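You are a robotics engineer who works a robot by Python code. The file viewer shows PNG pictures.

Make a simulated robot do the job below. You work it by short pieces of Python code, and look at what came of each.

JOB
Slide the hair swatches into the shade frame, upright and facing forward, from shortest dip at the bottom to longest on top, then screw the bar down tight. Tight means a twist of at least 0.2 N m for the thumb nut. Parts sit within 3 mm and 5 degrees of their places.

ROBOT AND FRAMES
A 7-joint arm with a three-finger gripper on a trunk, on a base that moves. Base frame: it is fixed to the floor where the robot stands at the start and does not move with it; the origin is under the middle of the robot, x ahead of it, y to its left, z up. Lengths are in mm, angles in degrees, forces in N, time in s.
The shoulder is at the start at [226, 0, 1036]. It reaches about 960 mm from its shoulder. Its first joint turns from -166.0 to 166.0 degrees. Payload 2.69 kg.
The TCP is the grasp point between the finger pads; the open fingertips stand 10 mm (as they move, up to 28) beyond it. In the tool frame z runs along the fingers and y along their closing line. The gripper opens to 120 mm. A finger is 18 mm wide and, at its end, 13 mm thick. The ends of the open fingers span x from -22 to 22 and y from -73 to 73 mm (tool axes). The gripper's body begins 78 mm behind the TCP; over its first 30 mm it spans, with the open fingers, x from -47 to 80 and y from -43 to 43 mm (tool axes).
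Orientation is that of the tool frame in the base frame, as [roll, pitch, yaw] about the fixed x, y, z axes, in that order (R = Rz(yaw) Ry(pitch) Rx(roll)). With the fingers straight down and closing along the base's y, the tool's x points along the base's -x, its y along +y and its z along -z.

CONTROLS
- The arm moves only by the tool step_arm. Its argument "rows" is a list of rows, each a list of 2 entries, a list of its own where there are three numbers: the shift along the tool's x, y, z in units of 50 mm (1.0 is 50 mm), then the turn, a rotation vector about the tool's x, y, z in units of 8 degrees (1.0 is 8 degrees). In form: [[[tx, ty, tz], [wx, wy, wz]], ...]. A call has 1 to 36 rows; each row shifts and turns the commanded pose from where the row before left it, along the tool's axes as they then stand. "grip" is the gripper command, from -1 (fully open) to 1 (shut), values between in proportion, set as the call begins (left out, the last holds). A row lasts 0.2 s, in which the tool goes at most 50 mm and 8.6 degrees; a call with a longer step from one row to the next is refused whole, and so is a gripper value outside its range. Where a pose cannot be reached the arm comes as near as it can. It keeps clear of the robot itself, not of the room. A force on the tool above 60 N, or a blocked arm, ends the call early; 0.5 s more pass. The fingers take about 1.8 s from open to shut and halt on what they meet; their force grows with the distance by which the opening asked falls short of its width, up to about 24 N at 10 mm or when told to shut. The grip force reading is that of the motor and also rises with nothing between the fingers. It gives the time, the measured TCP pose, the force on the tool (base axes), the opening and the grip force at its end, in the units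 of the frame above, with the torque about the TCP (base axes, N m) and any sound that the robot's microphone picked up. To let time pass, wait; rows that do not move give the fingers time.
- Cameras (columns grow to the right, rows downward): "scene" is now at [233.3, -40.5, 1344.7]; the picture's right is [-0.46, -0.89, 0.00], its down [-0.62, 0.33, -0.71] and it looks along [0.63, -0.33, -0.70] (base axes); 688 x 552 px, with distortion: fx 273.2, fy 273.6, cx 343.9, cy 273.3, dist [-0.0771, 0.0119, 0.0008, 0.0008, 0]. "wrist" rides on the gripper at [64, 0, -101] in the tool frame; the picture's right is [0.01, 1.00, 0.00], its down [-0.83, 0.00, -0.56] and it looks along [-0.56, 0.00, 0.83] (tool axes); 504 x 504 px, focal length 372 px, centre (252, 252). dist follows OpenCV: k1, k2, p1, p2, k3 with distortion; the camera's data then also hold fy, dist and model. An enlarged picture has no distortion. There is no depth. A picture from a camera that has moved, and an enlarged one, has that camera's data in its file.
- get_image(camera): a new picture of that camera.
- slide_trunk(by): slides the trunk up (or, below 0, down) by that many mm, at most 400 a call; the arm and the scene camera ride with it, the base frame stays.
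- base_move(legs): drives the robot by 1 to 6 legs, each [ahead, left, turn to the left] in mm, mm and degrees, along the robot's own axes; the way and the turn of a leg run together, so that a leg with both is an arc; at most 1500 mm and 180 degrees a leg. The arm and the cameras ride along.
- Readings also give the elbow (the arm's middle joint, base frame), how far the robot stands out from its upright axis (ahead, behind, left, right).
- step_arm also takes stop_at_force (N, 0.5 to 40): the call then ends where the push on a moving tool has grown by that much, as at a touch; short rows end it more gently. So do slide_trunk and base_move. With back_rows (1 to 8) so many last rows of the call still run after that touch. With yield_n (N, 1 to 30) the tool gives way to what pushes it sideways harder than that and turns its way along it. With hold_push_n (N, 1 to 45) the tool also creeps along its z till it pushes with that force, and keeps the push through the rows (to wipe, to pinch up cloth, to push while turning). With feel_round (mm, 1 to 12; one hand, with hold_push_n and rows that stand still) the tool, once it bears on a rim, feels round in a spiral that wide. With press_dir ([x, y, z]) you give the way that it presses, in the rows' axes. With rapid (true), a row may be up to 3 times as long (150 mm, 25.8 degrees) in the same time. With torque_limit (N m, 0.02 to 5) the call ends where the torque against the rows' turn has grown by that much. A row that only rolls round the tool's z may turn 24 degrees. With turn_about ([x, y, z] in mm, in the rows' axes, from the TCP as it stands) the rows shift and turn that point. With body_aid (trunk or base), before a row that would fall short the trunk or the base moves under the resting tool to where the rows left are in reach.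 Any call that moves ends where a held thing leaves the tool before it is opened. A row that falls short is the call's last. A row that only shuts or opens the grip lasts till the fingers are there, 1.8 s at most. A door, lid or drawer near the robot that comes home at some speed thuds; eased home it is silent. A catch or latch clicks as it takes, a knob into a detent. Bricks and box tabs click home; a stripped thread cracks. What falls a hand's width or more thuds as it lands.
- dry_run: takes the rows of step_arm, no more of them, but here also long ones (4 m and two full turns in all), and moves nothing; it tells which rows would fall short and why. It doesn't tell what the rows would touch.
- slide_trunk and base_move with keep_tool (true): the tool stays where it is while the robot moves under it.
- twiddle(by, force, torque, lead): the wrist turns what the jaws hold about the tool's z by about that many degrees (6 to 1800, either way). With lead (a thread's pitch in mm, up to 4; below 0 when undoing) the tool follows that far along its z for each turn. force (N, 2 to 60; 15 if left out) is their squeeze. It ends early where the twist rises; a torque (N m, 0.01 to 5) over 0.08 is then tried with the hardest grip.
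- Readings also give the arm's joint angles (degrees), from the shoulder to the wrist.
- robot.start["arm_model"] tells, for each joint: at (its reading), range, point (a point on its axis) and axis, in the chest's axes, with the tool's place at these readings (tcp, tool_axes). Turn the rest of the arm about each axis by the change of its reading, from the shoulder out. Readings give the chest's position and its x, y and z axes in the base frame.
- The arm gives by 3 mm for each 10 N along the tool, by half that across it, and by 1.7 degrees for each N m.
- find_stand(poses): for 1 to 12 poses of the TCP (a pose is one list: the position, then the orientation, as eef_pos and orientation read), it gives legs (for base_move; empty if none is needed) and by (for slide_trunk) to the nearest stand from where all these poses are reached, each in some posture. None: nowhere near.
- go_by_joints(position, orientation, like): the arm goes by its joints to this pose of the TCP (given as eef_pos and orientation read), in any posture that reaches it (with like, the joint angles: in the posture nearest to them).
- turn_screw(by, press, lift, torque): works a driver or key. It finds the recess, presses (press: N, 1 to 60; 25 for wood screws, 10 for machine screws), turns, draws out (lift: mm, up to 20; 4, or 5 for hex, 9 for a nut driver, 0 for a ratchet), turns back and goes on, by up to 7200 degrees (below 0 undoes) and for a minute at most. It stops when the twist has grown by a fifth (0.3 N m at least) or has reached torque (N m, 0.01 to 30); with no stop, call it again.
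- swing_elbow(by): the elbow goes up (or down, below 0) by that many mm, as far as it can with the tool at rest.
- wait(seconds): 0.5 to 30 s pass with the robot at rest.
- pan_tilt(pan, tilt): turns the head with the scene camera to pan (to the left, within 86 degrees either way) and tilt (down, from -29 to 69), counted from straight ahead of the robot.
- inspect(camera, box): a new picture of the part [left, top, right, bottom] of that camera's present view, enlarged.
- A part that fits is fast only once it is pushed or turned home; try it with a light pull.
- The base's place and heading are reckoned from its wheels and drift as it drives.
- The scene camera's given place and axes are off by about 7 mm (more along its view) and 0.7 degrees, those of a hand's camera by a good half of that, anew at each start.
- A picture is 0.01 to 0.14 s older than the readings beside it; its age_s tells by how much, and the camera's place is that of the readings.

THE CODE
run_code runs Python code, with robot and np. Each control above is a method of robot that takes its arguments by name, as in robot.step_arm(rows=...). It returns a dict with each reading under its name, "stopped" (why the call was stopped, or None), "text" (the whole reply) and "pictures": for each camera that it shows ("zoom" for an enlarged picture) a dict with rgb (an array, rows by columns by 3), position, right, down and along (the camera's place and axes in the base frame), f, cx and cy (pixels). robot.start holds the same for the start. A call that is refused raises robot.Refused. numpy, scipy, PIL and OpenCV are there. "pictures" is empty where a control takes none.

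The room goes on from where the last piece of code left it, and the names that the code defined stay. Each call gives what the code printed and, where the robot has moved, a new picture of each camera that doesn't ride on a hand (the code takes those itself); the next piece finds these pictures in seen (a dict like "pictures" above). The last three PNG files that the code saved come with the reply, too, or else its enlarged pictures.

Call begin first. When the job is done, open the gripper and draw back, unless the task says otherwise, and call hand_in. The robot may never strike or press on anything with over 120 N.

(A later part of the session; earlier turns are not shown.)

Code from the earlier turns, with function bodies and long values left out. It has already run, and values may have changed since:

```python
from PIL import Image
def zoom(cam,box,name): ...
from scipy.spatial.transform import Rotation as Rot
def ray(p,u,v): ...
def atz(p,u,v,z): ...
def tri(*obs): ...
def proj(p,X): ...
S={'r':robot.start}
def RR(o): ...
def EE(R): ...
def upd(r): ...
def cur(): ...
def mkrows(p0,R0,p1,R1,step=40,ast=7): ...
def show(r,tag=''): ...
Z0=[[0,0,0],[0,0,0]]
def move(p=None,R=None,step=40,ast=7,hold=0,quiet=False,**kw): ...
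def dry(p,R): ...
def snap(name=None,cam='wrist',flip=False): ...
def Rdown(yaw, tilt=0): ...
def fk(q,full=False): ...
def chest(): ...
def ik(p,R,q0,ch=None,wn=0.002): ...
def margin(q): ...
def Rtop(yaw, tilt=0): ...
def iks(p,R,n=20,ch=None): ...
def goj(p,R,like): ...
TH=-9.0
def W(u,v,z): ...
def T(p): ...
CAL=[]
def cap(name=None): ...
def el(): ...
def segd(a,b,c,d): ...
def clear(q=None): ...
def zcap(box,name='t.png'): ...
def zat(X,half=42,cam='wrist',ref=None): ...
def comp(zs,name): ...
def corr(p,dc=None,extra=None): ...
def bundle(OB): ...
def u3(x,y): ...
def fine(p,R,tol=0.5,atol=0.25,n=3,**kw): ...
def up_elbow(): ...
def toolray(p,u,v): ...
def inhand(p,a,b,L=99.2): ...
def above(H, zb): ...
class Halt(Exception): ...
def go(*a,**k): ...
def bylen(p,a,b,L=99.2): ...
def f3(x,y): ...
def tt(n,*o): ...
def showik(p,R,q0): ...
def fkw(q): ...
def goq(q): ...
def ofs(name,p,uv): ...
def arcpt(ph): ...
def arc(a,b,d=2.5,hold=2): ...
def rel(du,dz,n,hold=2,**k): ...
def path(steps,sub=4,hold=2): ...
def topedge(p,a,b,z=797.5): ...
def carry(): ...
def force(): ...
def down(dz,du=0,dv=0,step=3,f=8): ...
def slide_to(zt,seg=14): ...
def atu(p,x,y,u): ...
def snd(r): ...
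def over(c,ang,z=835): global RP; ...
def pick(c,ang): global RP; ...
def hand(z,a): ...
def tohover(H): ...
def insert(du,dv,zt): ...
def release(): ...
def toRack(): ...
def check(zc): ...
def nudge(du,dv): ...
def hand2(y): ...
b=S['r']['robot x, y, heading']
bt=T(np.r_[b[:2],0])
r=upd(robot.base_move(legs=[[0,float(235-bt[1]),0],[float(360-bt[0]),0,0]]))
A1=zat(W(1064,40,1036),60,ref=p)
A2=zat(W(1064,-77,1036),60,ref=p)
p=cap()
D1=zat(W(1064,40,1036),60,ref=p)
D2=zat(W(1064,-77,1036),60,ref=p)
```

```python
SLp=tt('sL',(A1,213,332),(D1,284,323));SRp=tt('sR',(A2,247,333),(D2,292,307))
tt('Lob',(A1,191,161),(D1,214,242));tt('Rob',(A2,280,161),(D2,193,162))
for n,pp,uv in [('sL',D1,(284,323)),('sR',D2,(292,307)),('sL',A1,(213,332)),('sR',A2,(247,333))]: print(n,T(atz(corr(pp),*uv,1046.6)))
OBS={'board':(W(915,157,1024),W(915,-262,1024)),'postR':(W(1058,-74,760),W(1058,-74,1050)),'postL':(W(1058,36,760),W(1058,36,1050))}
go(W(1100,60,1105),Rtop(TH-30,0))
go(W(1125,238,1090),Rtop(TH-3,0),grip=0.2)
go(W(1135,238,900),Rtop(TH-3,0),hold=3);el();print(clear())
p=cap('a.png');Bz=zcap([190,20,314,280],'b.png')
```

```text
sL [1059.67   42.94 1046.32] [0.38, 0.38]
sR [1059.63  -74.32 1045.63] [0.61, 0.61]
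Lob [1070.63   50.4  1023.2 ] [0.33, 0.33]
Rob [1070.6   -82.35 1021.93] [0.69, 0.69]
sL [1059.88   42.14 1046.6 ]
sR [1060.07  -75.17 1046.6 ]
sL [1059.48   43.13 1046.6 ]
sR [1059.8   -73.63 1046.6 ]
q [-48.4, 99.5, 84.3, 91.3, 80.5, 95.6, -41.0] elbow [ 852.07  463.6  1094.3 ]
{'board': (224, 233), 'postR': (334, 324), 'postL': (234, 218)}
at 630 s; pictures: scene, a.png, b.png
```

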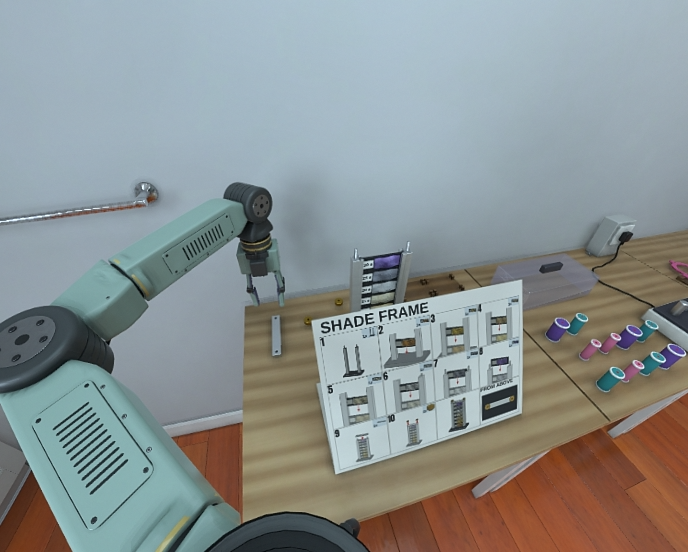

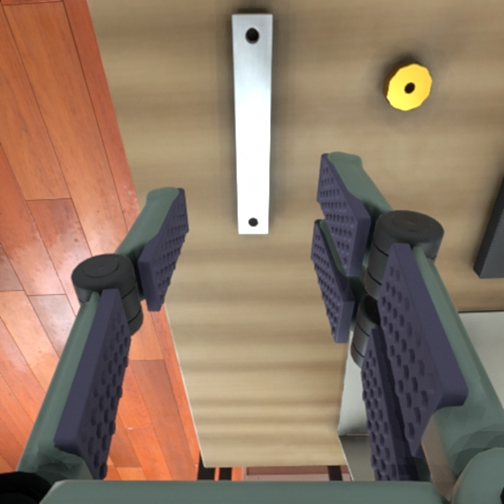

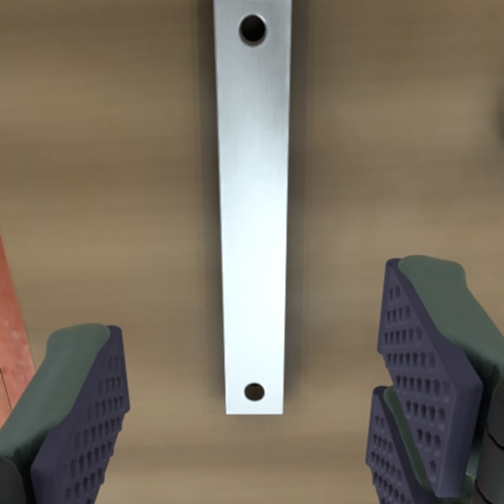

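```python
A,B=bylen(Bz,(253,30),(254.5,392),117.0);print(A,B)
bc=(A+B)/2;bang=np.degrees(np.arctan2((A-B)[1],(A-B)[0]));print(bc,bang)
print('width',np.linalg.norm(atz(corr(Bz),226,414,bc[2])-atz(corr(Bz),283,414,bc[2])),'end',T(atz(corr(Bz),254,414,bc[2])))
print('nut1',T(atz(corr(p),409,88,765)),'dia',np.linalg.norm(atz(corr(p),386,88,765)-atz(corr(p),432,88,765)))
RB=Rtop(TH+bang,0)
go(W(bc[0],bc[1],805),RB,step=20,grip=0.4,hold=3);print(T(cur()[0]))
z=zcap([130,0,380,420],'a.png')
```

```text
[1182.03  238.75  766.1 ] [1065.19  244.69  766.1 ]
[1123.61  241.72  766.1 ] -2.910530670147301
width 21.693540538714235 end [1055.64  245.4   766.1 ]
nut1 [1150.1   148.24  765.  ] dia 26.99404903105518
[1124.28  238.82  803.4 ]
at 632 s; pictures: scene, a.png
```

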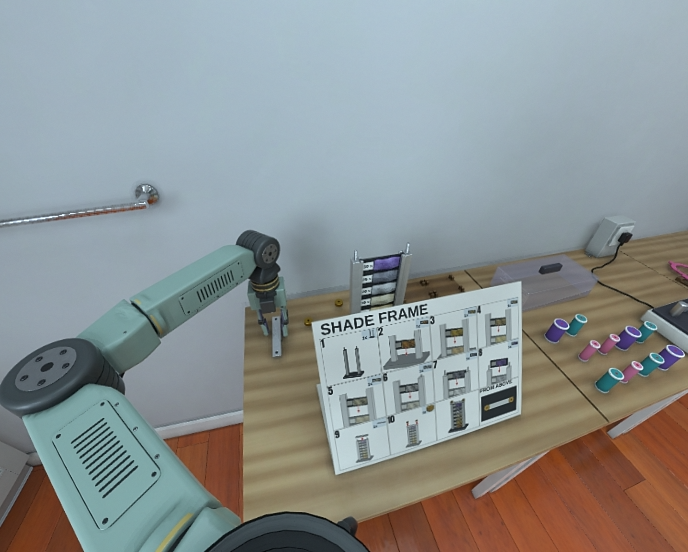

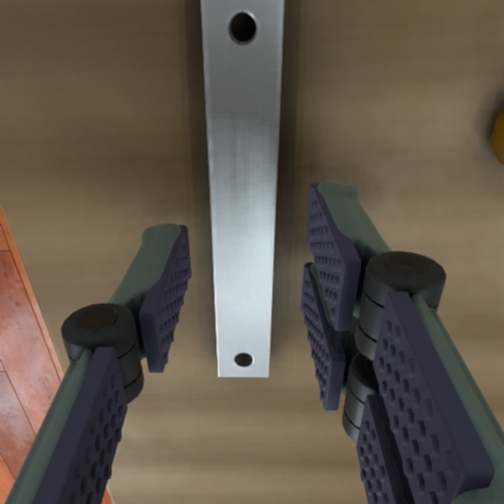

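```python
A,B=bylen(z,(243,27),(243.5,360),117.0);print(A,B)
bc=(A+B)/2;bang=np.degrees(np.arctan2((A-B)[1],(A-B)[0]));print(bc,bang);RB=Rtop(TH+bang,0)
go(W(bc[0],bc[1],792),RB,step=5,hold=3,stop_at_force=3);print(T(cur()[0]))
r=down(20,step=1,f=3)
z=zcap([130,0,380,420],'a.png')
```

```text
[1182.79  237.49  764.97] [1065.94  243.48  764.97]
[1124.36  240.49  764.97] -2.934793742156942
[1124.45  241.58  793.8 ]
  down T [1125.23  244.33  778.6 ] F [-0.51 -0.59  1.  ] M [-0.01 -0.05 -0.01] stopped in row 19: the force on the tool changed by as much as was asked; the commanded pose now lies on the row's line, as far along as the tool got
at 637 s; pictures: scene, a.png
```

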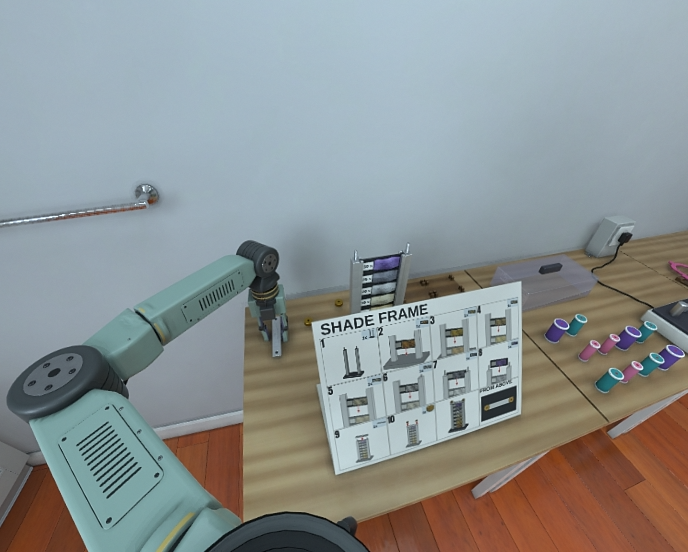

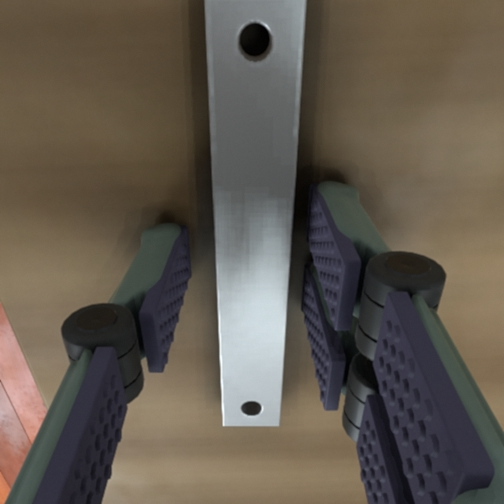

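```python
rel(0,1.3,1,0)
R=cur()[1];upd(robot.step_arm(rows=[[list(map(float,R.T@W(0,-1.2,0)/50)),[0,0,0]],Z0]))
r=upd(robot.step_arm(rows=[Z0,Z0],grip=1));show(r)
p0,R0=cur();go(p0+[0,0,15],R0,step=4,hold=4);show(S['r'])
z=zcap([130,0,380,420],'a.png')
_=zoom('scene',[240,295,310,370],'b.png')
```

```text
t 638.3 pos [1148.4, 65.1, 779.2] ori [179.8, 0.1, -11.8] F [-0.4, -0.1, -0.7] M [0.0, -0.03, 0.05] w 36.3 gf 0.1 
   T [1124.08  243.95  779.2 ]
 t 640.0 pos [1149.1, 63.5, 781.0] ori [179.8, 0.0, -11.8] F [-0.2, -0.2, 0.7] M [-0.03, -0.09, -0.02] w 21.8 gf 24.3 
 t 641.7 pos [1150.0, 62.9, 794.9] ori [179.8, 0.1, -11.8] F [-0.9, -0.5, -0.7] M [-0.05, -0.01, -0.01] w 21.8 gf 23.9
at 642 s; pictures: scene, a.png, b.png
```

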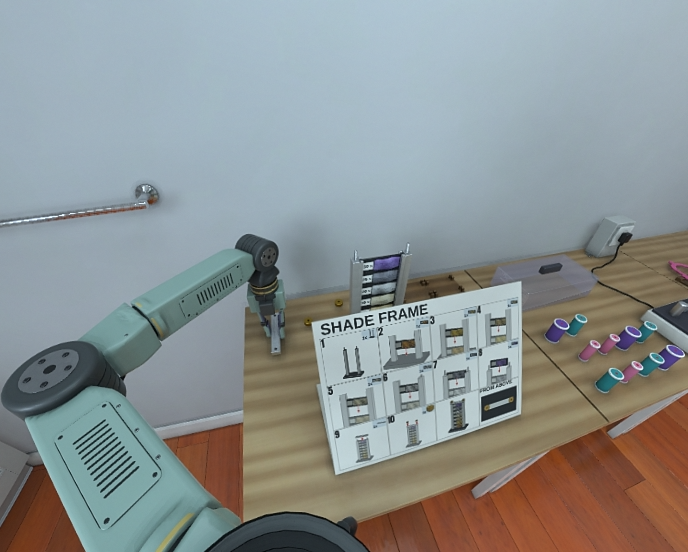

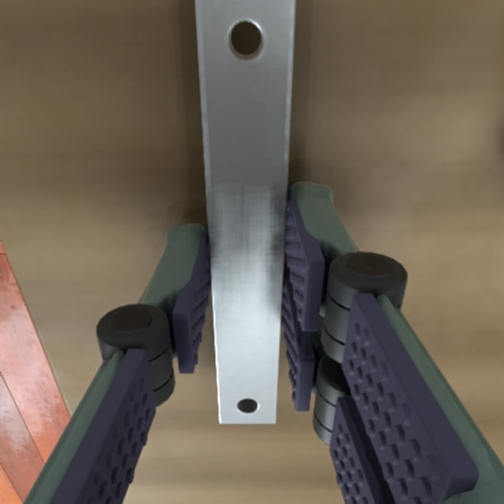

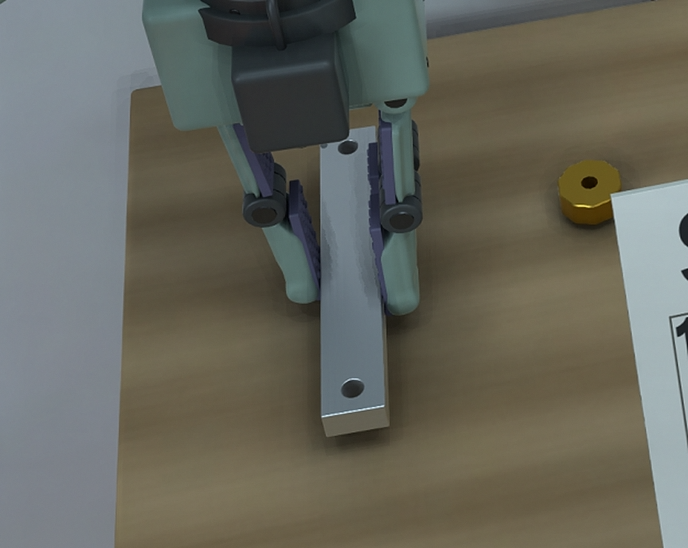

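```python
Hb=inhand(z,(246,39),(247,406),117.0)
RF=Rtop(TH-90+0.05,0)
go(W(1130,230,825),RF,step=15,ast=5,hold=2);show(S['r'])
z2=zcap([130,0,380,420],'a.png')
```

```text
in hand: centre [-2.08 -1.26 15.25] ends [56.42 -1.44 15.25] [-60.58  -1.07  15.25]
 t 645.8 pos [1151.5, 51.3, 826.0] ori [180.0, -0.2, -98.6] F [-0.4, 0.0, -0.2] M [0.01, -0.02, 0.0] w 21.8 gf 23.9
at 646 s; pictures: scene, a.png
```

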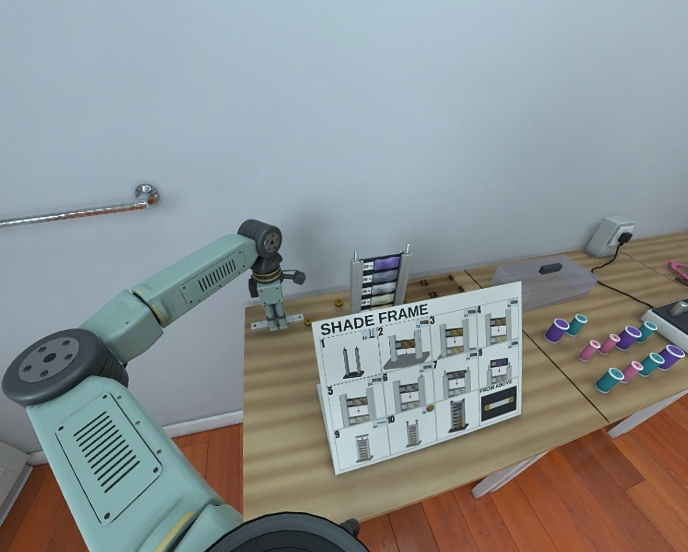

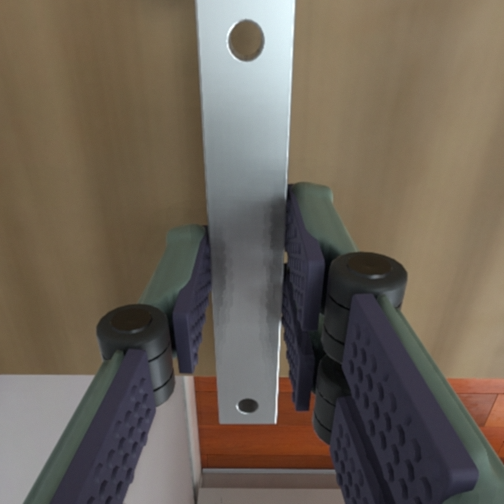

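```python
go(W(1125,200,1095),RF,step=20)
go(W(1110,20,1097),RF,step=20)
PB=W(1059.8,-16.2,0)-RF@np.array([-1.5,-0.8,0])
go(np.r_[PB[:2],1095],RF,step=15,hold=4)
go(np.r_[PB[:2],1078],RF,step=5,hold=4,stop_at_force=3);print(T(cur()[0]),T(PB),EE(cur()[1]))
z=zcap([210,0,294,84],'a.png')
_=zoom('scene',[340,215,424,275],'b.png')
```

```text
[1058.12  -19.11 1079.1 ] [1059.   -17.7    0. ] [179.8  -0.1 -98.7]
at 655 s; pictures: scene, a.png, b.png
```

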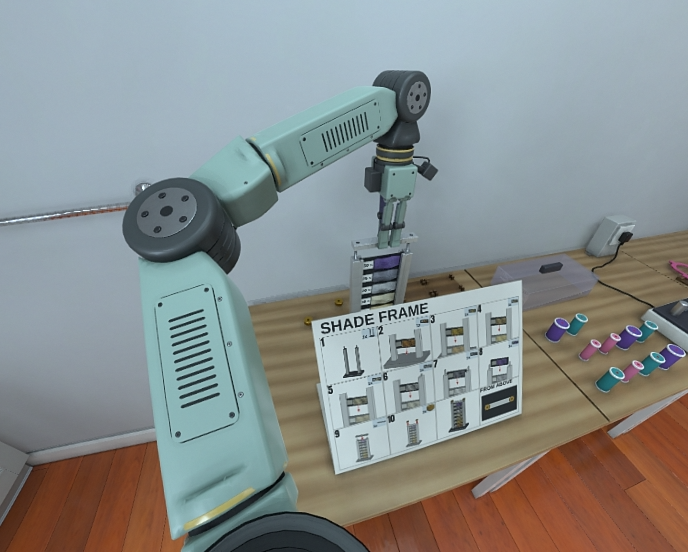

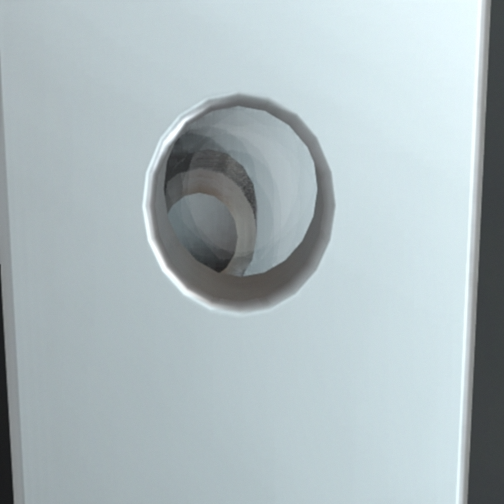

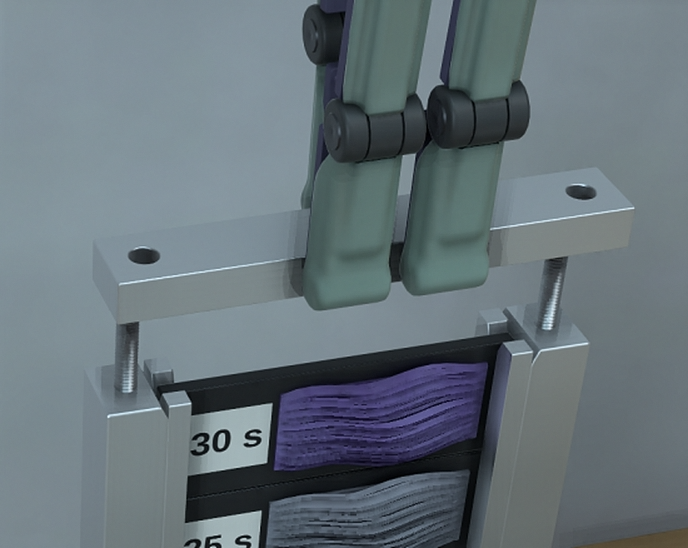

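```python
def shift(du,dv,dz=0,yaw=0,hold=4):
    R=cur()[1]
    upd(robot.step_arm(rows=[[list(map(float,R.T@W(du,dv,dz)/50)),list(map(float,R.T@np.array([0,0,yaw])/8))]]+[Z0]*hold));print(T(cur()[0]),EE(cur()[1]))
shift(1.9,1.7,-2,-0.15)
z=zcap([210,0,294,84],'a.png')
z3=zcap([210,300,294,384],'c.png')
_=zoom('scene',[340,215,424,275],'b.png')
```

```text
[1059.96  -17.3  1077.3 ] [179.8  -0.1 -98.7]
at 656 s; pictures: scene, a.png, c.png, b.png
```

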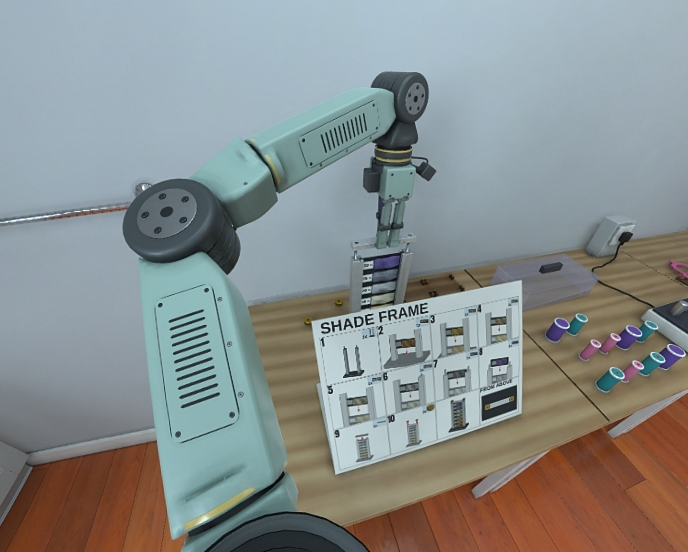

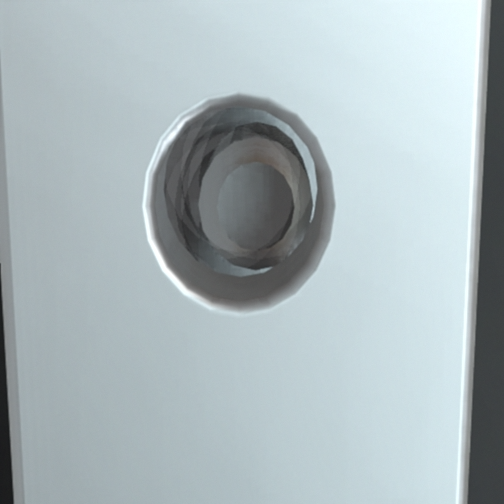

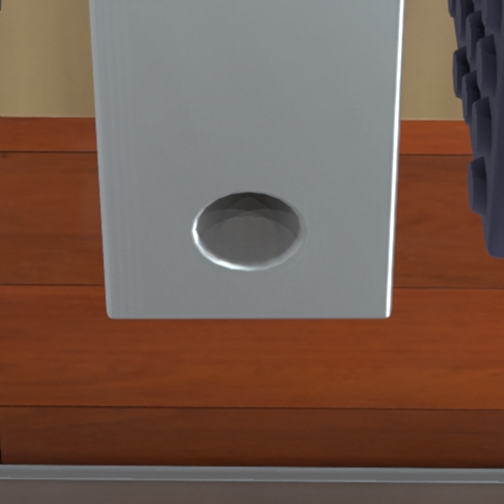

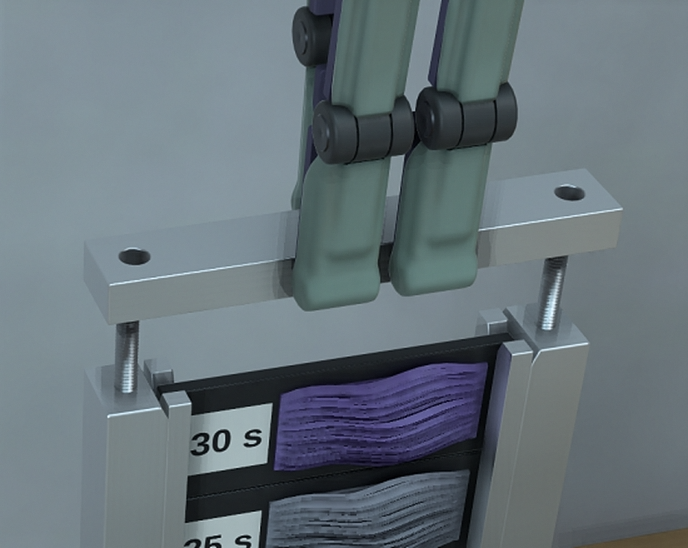

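```python
r=down(10,-0.6,0.6,step=1,f=3)
if not r['stopped']:
    r=down(21,step=1.2,f=4)
z=zcap([210,0,294,84],'a.png')
_=zoom('scene',[340,215,424,275],'b.png')
```

```text
down T [1058.67  -15.58 1065.4 ] F [3.24 0.01 0.6 ] M [ 0.08 -0.05 -0.14] 
  down T [1059.03  -15.32 1049.8 ] F [1.5  0.14 1.3 ] M [ 0.04  0.01 -0.02] stopped in row 18: the force on the tool changed by as much as was asked; the commanded pose now lies on the row's line, as far along as the tool got
at 663 s; pictures: scene, a.png, b.png
```

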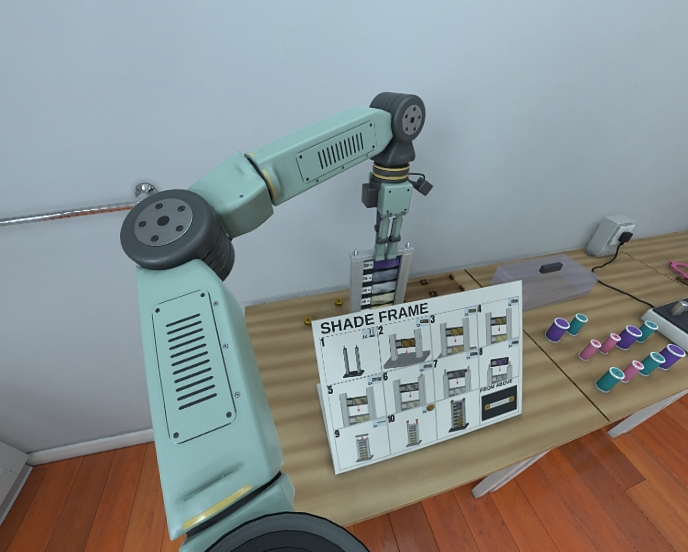

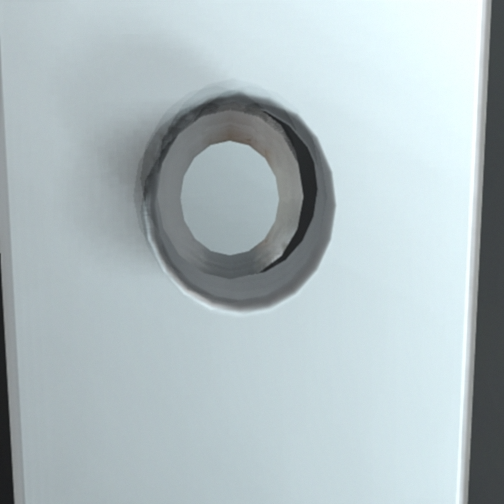

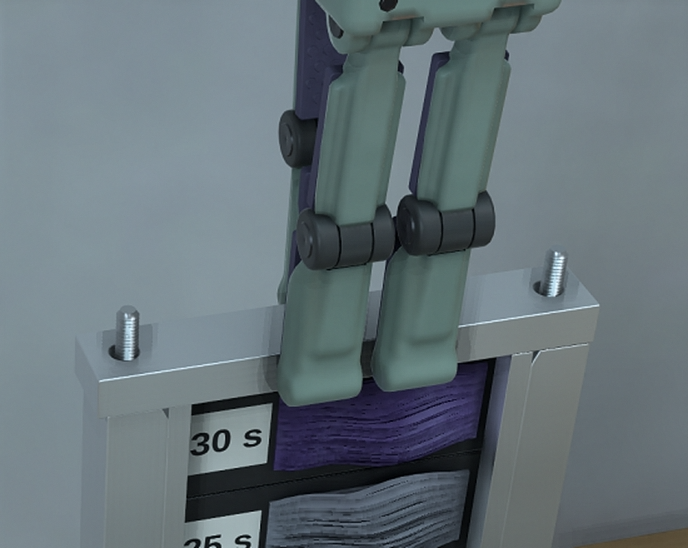

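```python
shift(0.6,0,0,hold=1)
r=upd(robot.step_arm(rows=[Z0,Z0],grip=0.35));show(r)
p0,R0=cur();go(p0+[0,0,45],R0,step=15,hold=2)
_=zoom('scene',[340,215,424,275],'b.png')
go(W(1130,140,1095),Rtop(TH-20,0),step=30)
RN=Rtop(TH,0)
go(W(1150,148,900),RN,step=30,grip=0.25,hold=1)
go(W(1150,148,810),RN,step=20,hold=4);el();print(clear())
p=snap();zn=zat(W(1150,148,766),60,ref=p);Image.fromarray(zn['rgb']).save('a.png')
_=zoom('scene',[280,295,350,350],'c.png')
```

```text
[1059.99  -15.57 1048.4 ] [179.9   0.2 -98.9]
 t 665.2 pos [1043.6, -182.8, 1050.6] ori [179.9, 0.2, -98.9] F [0.4, 0.0, 0.6] M [-0.01, -0.01, 0.0] w 38.5 gf 0.0 
q [-36.3, 100.0, 98.9, 88.5, 79.6, 81.5, -51.3] elbow [ 895.56  405.69 1091.8 ]
{'board': (167, 234), 'postR': (240, 240), 'postL': (144, 144)}
at 673 s; pictures: scene, b.png, a.png, c.png
```

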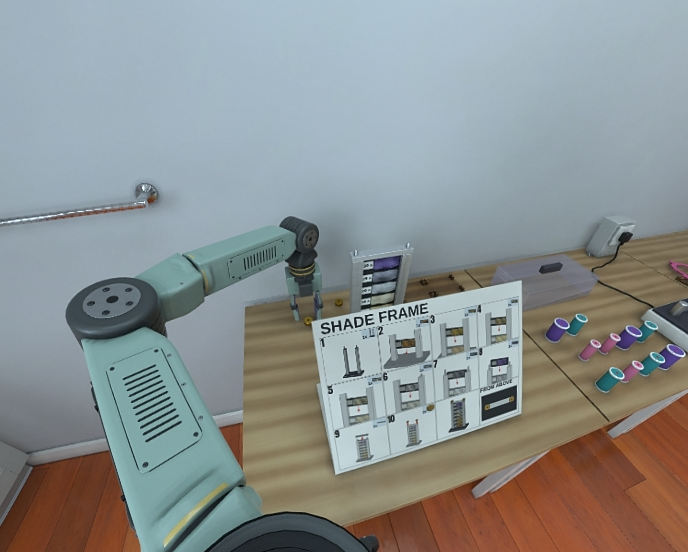

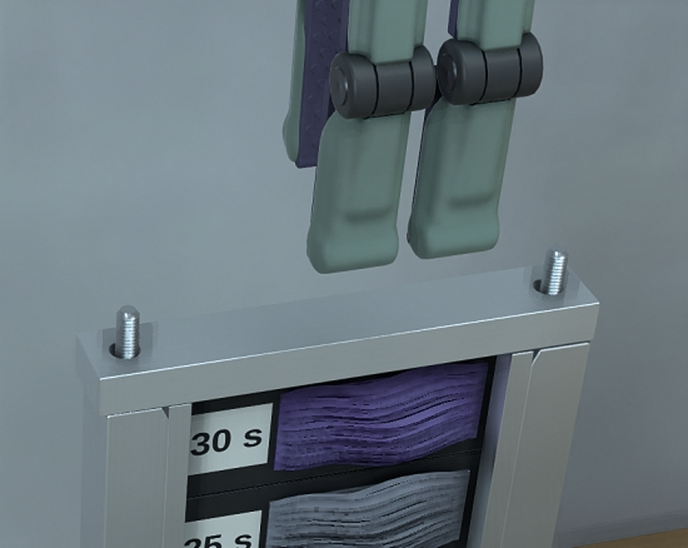

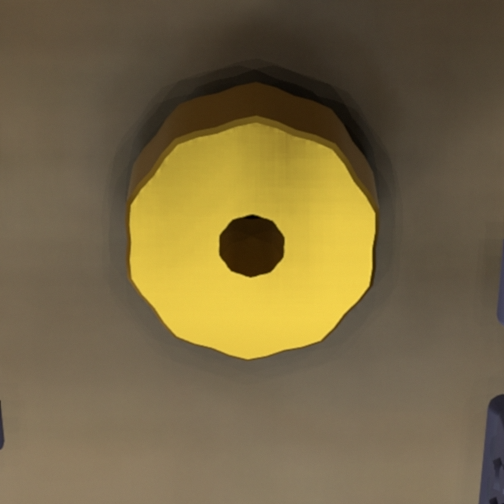

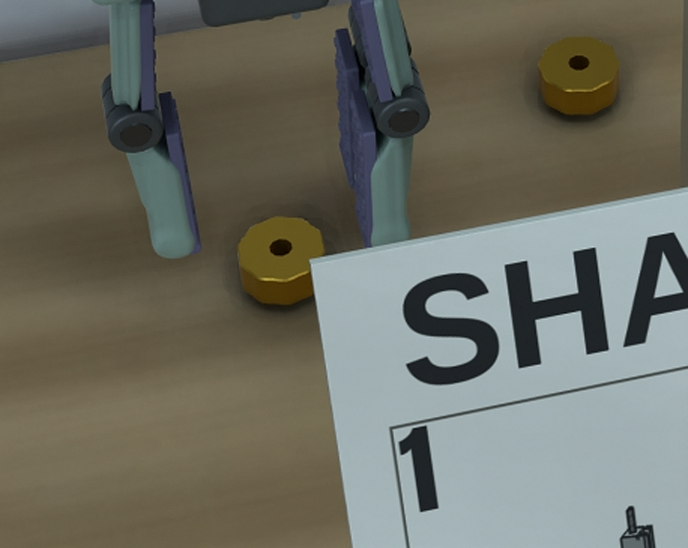

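```python
Pb=T(atz(corr(zn),255,82,753.3))
for h in(10,12,13,14,15): print(h,Pb,T(atz(corr(zn),255,117,753.3+h)),T(atz(corr(zn),252,245,753.3+h)))
NH=12
nc=T(atz(corr(zn),252,245,753.3+NH));print(nc,T(cur()[0]))
go(W(nc[0],nc[1],792),RN,step=6,hold=4,stop_at_force=3);print(T(cur()[0]))
r=down(18,step=1,f=3)
shift(0,0,1.5,hold=2)
z=zcap([170,110,334,274],'a.png')
```

```text
10 [1163.42  148.13  753.3 ] [1163.23  148.12  763.3 ] [1150.03  148.34  763.3 ]
12 [1163.42  148.13  753.3 ] [1163.92  148.13  765.3 ] [1150.9   148.34  765.3 ]
13 [1163.42  148.13  753.3 ] [1164.26  148.13  766.3 ] [1151.33  148.34  766.3 ]
14 [1163.42  148.13  753.3 ] [1164.61  148.13  767.3 ] [1151.76  148.34  767.3 ]
15 [1163.42  148.13  753.3 ] [1164.95  148.13  768.3 ] [1152.2   148.34  768.3 ]
[1150.9   148.34  765.3 ] [1148.34  148.27  809.7 ]
[1151.54  148.57  792.  ]
  down T [1151.11  149.31  779.  ] F [-0.1  -0.02  0.5 ] M [ 0.02 -0.03  0.02] stopped in row 17: the force on the tool changed by as much as was asked; the commanded pose now lies on the row's line, as far along as the tool got
[1151.5   148.77  779.8 ] [-180.     0.1   -9. ]
at 679 s; pictures: scene, a.png
```

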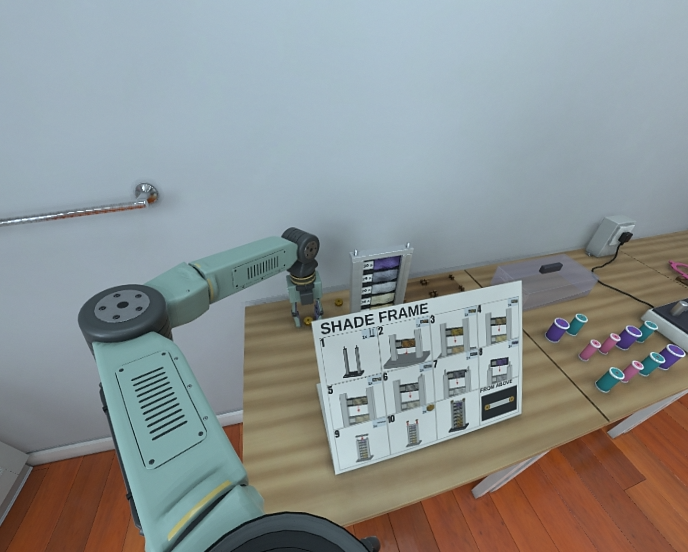

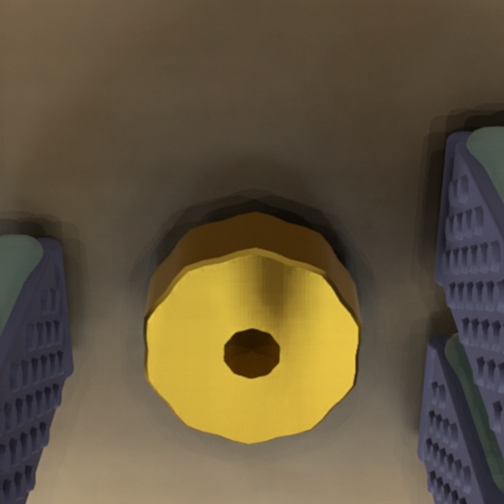

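```python
def intool(z,uv,tz):
    o,d=toolray(z,*uv);return o+d*(tz-o[2])/d[2]
print(intool(z,(252,353),15.5),intool(z,(255,212),26.5),intool(z,(255,248),15.5),intool(z,(250,443),15.5))
r=upd(robot.step_arm(rows=[Z0,Z0],grip=1));show(r)
p0,R0=cur();go(p0+[0,0,15],R0,step=4,hold=4);show(S['r'])
z=zcap([170,110,334,274],'a.png')
_=zoom('scene',[280,290,350,345],'b.png')
```

```text
[-3.51  0.34 15.5 ] [ 9.56  0.59 26.5 ] [ 9.9   0.62 15.5 ] [-16.33   0.13  15.5 ]
 t 680.3 pos [1160.5, -33.2, 779.8] ori [-180.0, 0.1, -9.0] F [0.8, -0.4, -0.5] M [0.0, -0.01, -0.01] w 24.8 gf 23.7 
 t 682.0 pos [1161.4, -33.0, 794.1] ori [-180.0, 0.1, -9.0] F [-0.8, 0.2, -0.3] M [-0.03, 0.04, -0.02] w 24.8 gf 23.8
at 682 s; pictures: scene, a.png, b.png
```

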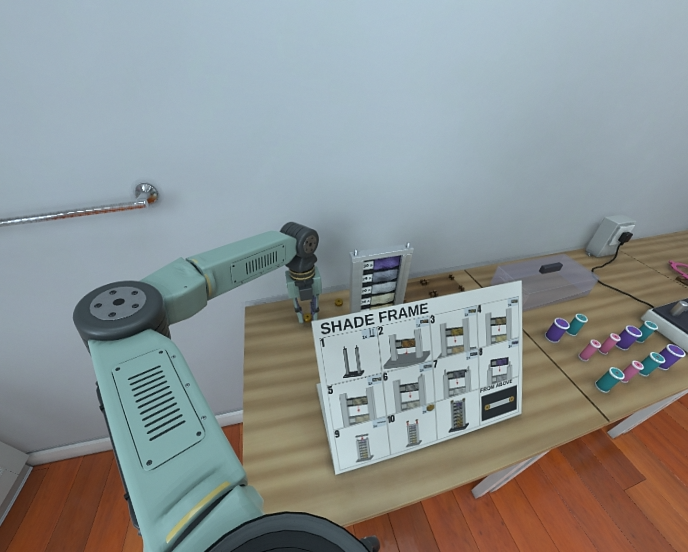

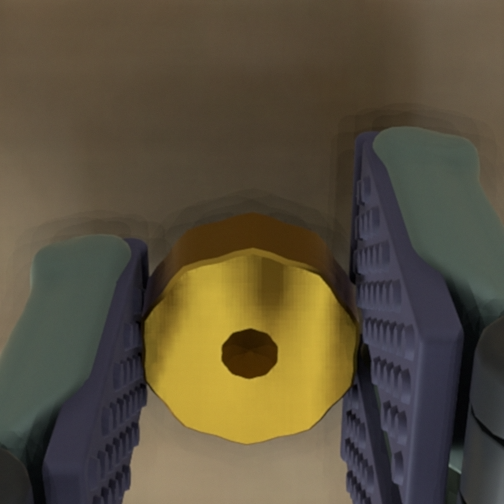

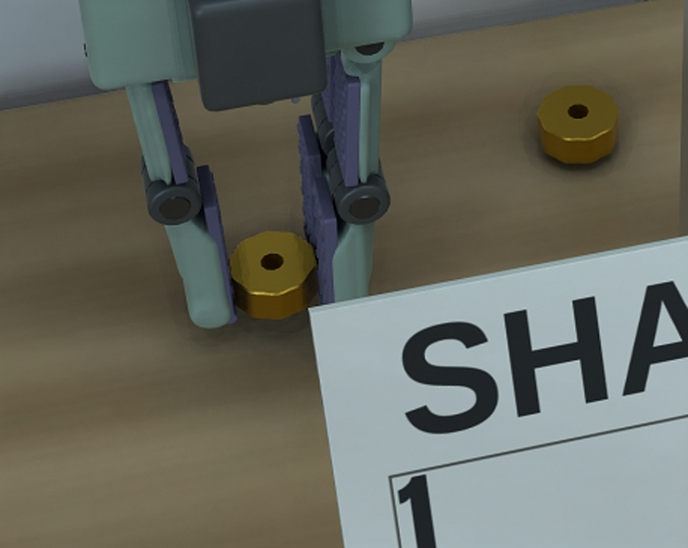

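```python
ps=np.array([c['R'].T@(c['position']-c['tcp']) for c in CAL]);print(ps.mean(0),ps.std(0));print(ps[-8:])
Ms=[Rot.from_matrix(c['R'].T@np.array([c['right'],c['down'],c['along']]).T) for c in CAL]
Mm=Rot.concatenate(Ms).mean();print(np.round(Mm.as_matrix().T,4),np.degrees([ (Mm.inv()*m).as_rotvec() for m in Ms]).std(0))
CP=ps.mean(0);CM=Mm.as_matrix()
def tcam(z):
    q=dict(z);q['position']=CP;q['right'],q['down'],q['along']=CM.T;return corr(q)
def intool(z,uv,tz): return atz(tcam(z),*uv,tz)
print('nut',intool(z,(249.5,353),15.0))
print('single pad tip corner',intool(z,(146,240),25),'pair near tip corner',intool(z,(357,132),25))
print(robot.get_image(camera='wrist').keys())
```

```text
[  64.2     0.05 -101.92] [0.76 0.83 0.77]
[[  64.81    0.23 -101.1 ]
 [  64.62   -1.61 -101.76]
 [  63.62    0.68 -103.4 ]
 [  64.08   -0.18 -102.29]
 [  63.71    0.01 -102.21]
 [  64.12   -1.03 -101.07]
 [  64.59   -0.32 -101.97]
 [  64.38    0.63 -101.32]]
[[ 0.    1.   -0.  ]
 [-0.83  0.   -0.56]
 [-0.56  0.    0.83]] [0.06 0.08 0.11]
nut [-1.89  0.17 15.  ]
single pad tip corner [  7.81 -12.27  25.  ] pair near tip corner [21.09 12.18 25.  ]
dict_keys(['stopped', 'text', 'taken', 'pictures'])
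at 682 s; pictures: none, as the robot has not moved
```

```python
r=down(18,step=1.5,f=3)
upd(robot.step_arm(rows=[Z0],grip=0.4))
shift(-1.3,0,0.3,hold=3)
z=zcap([170,110,334,274],'a.png')
```

```text
down T [1152.39  148.91  779.5 ] F [-0.61  0.    0.6 ] M [0.02 0.03 0.01] stopped in row 12: the force on the tool changed by as much as was asked; the commanded pose now lies on the row's line, as far along as the tool got
[1149.32  149.13  781.2 ] [-180.    0.   -9.]
at 687 s; pictures: scene, a.png
```

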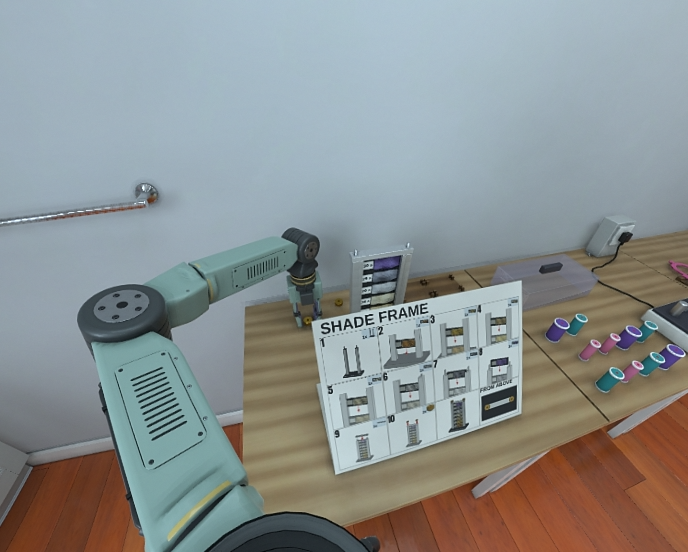

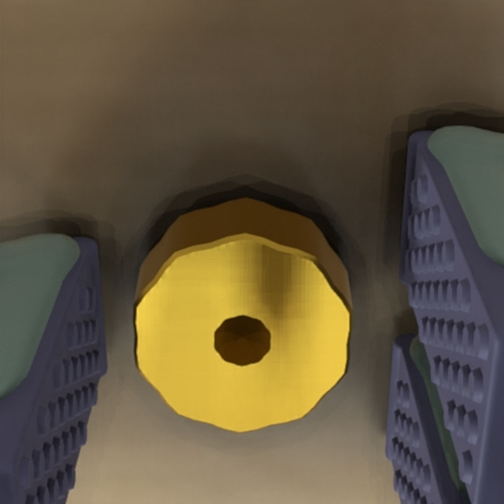

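```python
r=upd(robot.step_arm(rows=[Z0,Z0],grip=1));show(r)
p0,R0=cur();go(p0+[0,0,15],R0,step=4,hold=2)
z=zcap([170,110,334,274],'c.png')
RS=Rtop(TH+90,0)
go(W(1140,170,850),RN,step=15)
go(W(1130,170,860),RS,ast=6);el()
go(W(1120,150,1100),RS,step=20)
go(W(1059.9,42.5,1103),RS,step=20,hold=4);el();print(T(cur()[0]),EE(cur()[1]))
z=zcap([170,90,334,274],'a.png')
_=zoom('scene',[325,215,395,275],'b.png')
```

```text
t 687.6 pos [1159.5, -30.9, 778.9] ori [-180.0, 0.0, -9.0] F [0.0, 0.3, -0.4] M [-0.03, 0.02, 0.0] w 24.8 gf 24.0 
q [-40.1, 111.4, 101.9, 92.9, 68.7, 77.7, -138.6] elbow [ 869.15  417.1  1160.5 ]
q [-27.8, 122.2, 78.3, 81.6, 58.5, 104.4, -152.0] elbow [ 871.52  331.21 1234.5 ]
[1060.66   43.46 1104.5 ] [-179.9    0.    81.1]
at 699 s; pictures: scene, c.png, a.png, b.png
```

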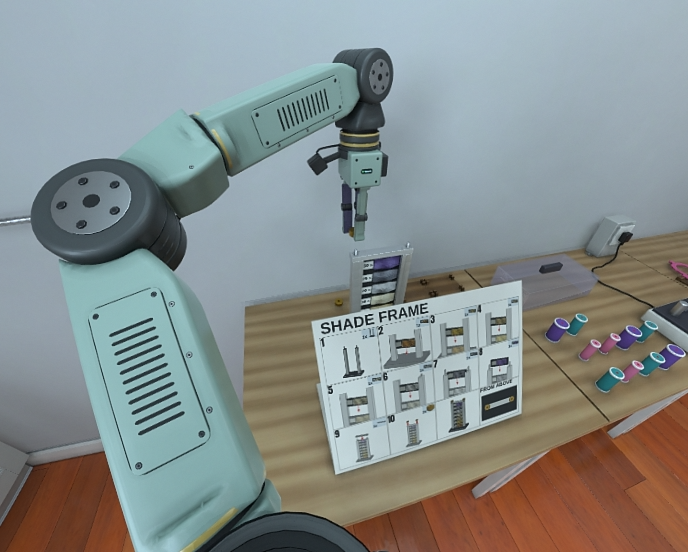

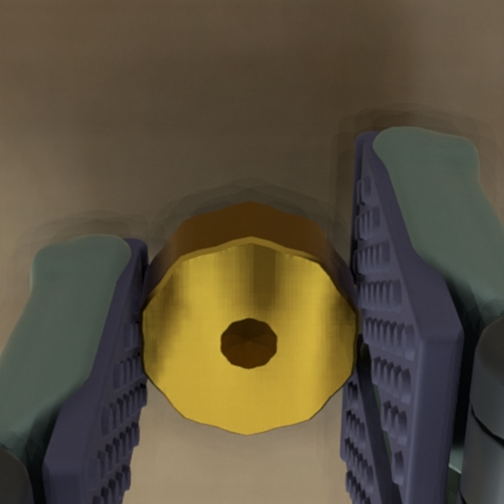

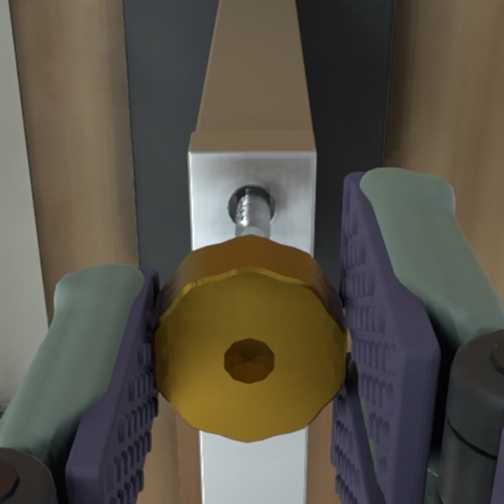

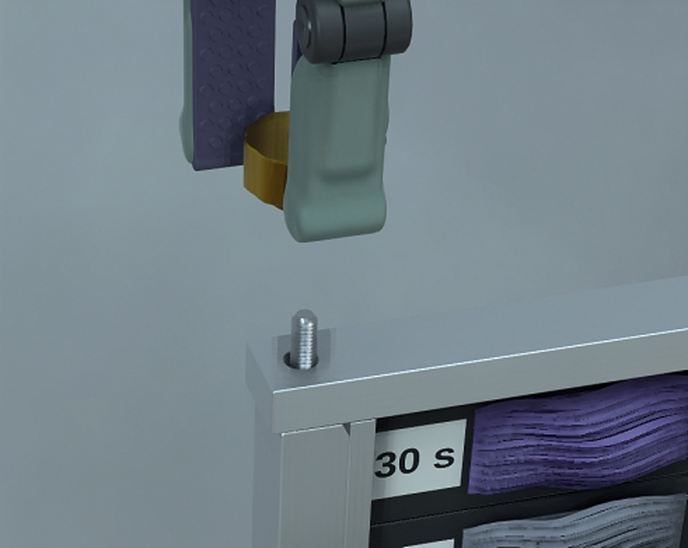

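```python
N=intool(z,(249,360),15);print('nut',N)
tz=cur()[0][2]-1035.2
Sx=intool(z,(254,207),tz);print('stud base',Sx,'bar hole',intool(z,(252,205),tz),'corners',intool(z,(189,152),tz),intool(z,(316,152),tz))
d=Sx-N;R=cur()[1];dw=T(R@np.array([d[0],d[1],0]));print(dw)
r=down(cur()[0][2]-1075.5,dw[0],dw[1],step=3,f=3)
z=zcap([170,90,334,274],'a.png')
_=zoom('scene',[325,215,395,275],'b.png')
```

```text
nut [-0.49  0.07 15.  ]
stud base [-0.32  0.52 69.3 ] bar hole [ 0.04  0.17 69.3 ] corners [  9.31 -10.51  69.3 ] [ 9.41 10.96 69.3 ]
[ 0.46  0.17 -0.  ]
  down T [1059.26   43.34 1074.2 ] F [ 0.13  0.43 -1.1 ] M [-0.02 -0.01  0.02]
at 702 s; pictures: scene, a.png, b.png
```

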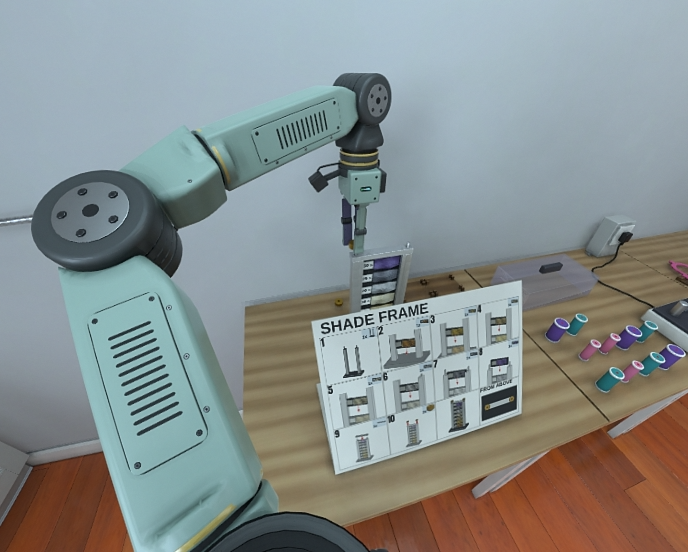

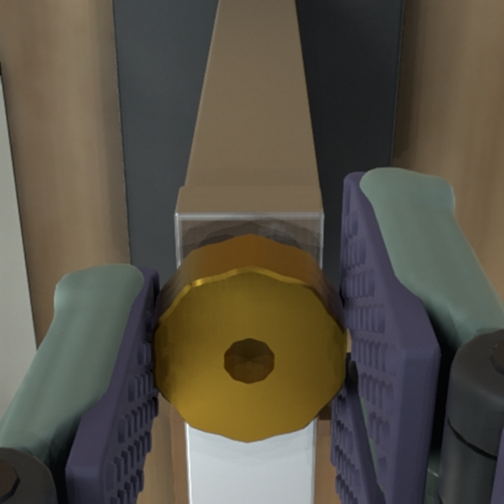

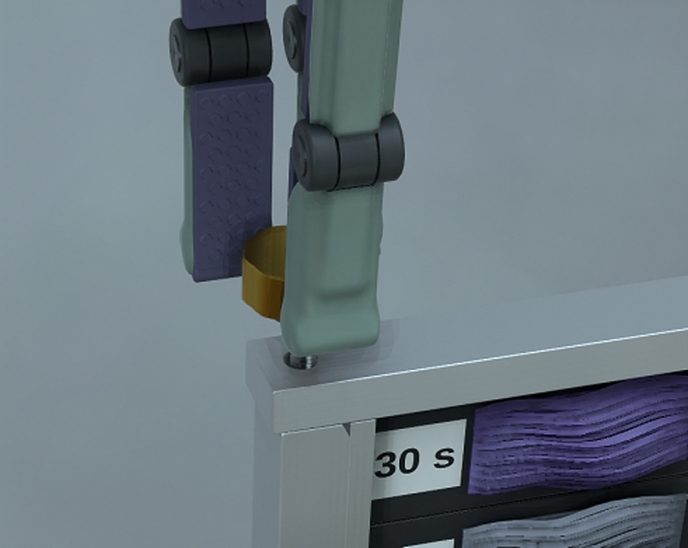

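```python
tz=cur()[0][2]-1035.2+0.5
A=intool(z,(176,213),tz);B=intool(z,(323,213),tz);Sx=(A+B)/2+[-9.68,0.3,0];print(A,B,Sx,'off',Sx-N)
d=Sx-N;R=cur()[1];dw=T(R@np.array([d[0],d[1],0]))
if np.linalg.norm(dw)>0.4: shift(dw[0],dw[1],0,hold=1)
r=down(8,step=0.5,f=3)
r=upd(robot.step_arm(rows=[Z0]*8,hold_push_n=4));show(r);print(T(cur()[0]))
z=zcap([170,90,334,274],'a.png')
_=zoom('scene',[325,215,395,275],'b.png')
```

```text
[ 10.01 -10.68  39.5 ] [10.12 10.55 39.5 ] [ 0.39  0.23 39.5 ] off [ 0.88  0.17 24.5 ]
[1059.86   44.04 1074.9 ] [-179.9    0.    81.1]
  down T [1060.51   43.74 1073.4 ] F [-0.2  -0.03  1.2 ] M [ 0.01  0.03 -0.01] stopped in row 7: the force on the tool changed by as much as was asked; the commanded pose now lies on the row's line, as far along as the tool got
 t 706.0 pos [1054.2, -122.7, 1073.3] ori [-179.9, 0.0, 81.1] F [0.6, -0.4, 2.3] M [-0.01, -0.03, 0.02] w 24.8 gf 24.0 
[1060.42   43.72 1073.3 ]
at 706 s; pictures: scene, a.png, b.png
```

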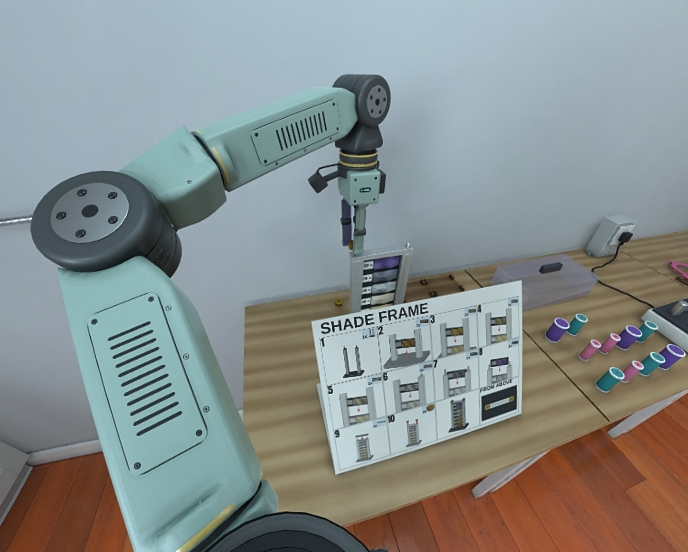

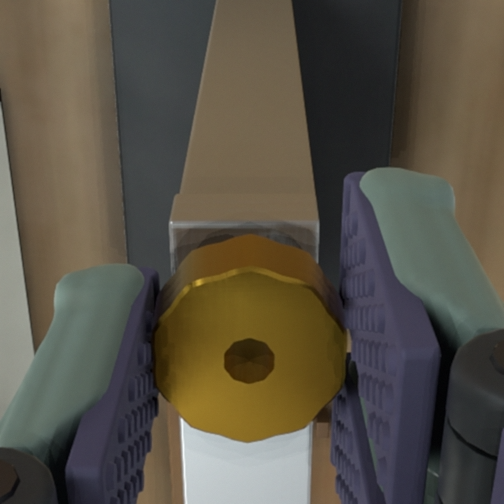

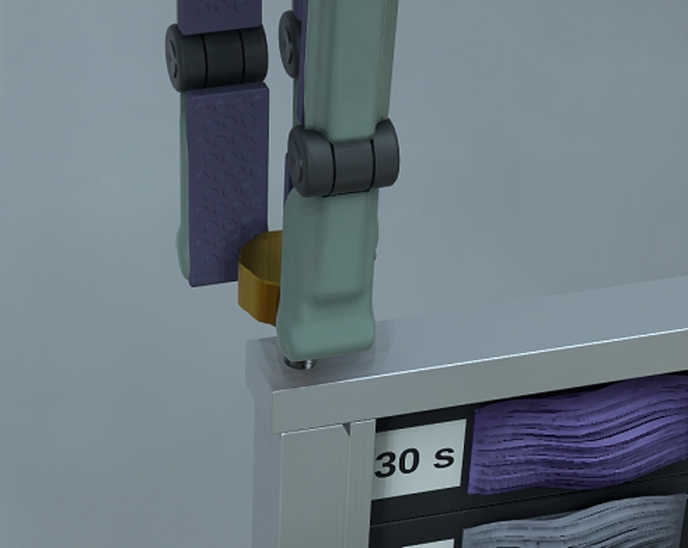

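```python
def roll(deg,st=12,**k):
    n=int(np.ceil(abs(deg)/st));r=upd(robot.step_arm(rows=[[[0,0,0],[0,0,deg/n/8]]]*n+[Z0]*2,**k))
    print('  roll T',T(cur()[0]),EE(cur()[1]),'F',T(np.array(r['contact_force'])),'M',T(np.array(r['moment'])),'q7',r['joint angles'][6],r['stopped'] or '');snd(r);return r
r=roll(90,hold_push_n=4,torque_limit=0.25)
_=zoom('scene',[325,215,395,275],'b.png')
z=zcap([170,90,334,274],'a.png')
```

```text
roll T [1060.45   44.13 1073.3 ] [179.7  -0.1  -9.5] F [ 0.94 -0.16  1.8 ] M [0.01 0.03 0.  ] q7 -67.0
at 708 s; pictures: scene, b.png, a.png
```

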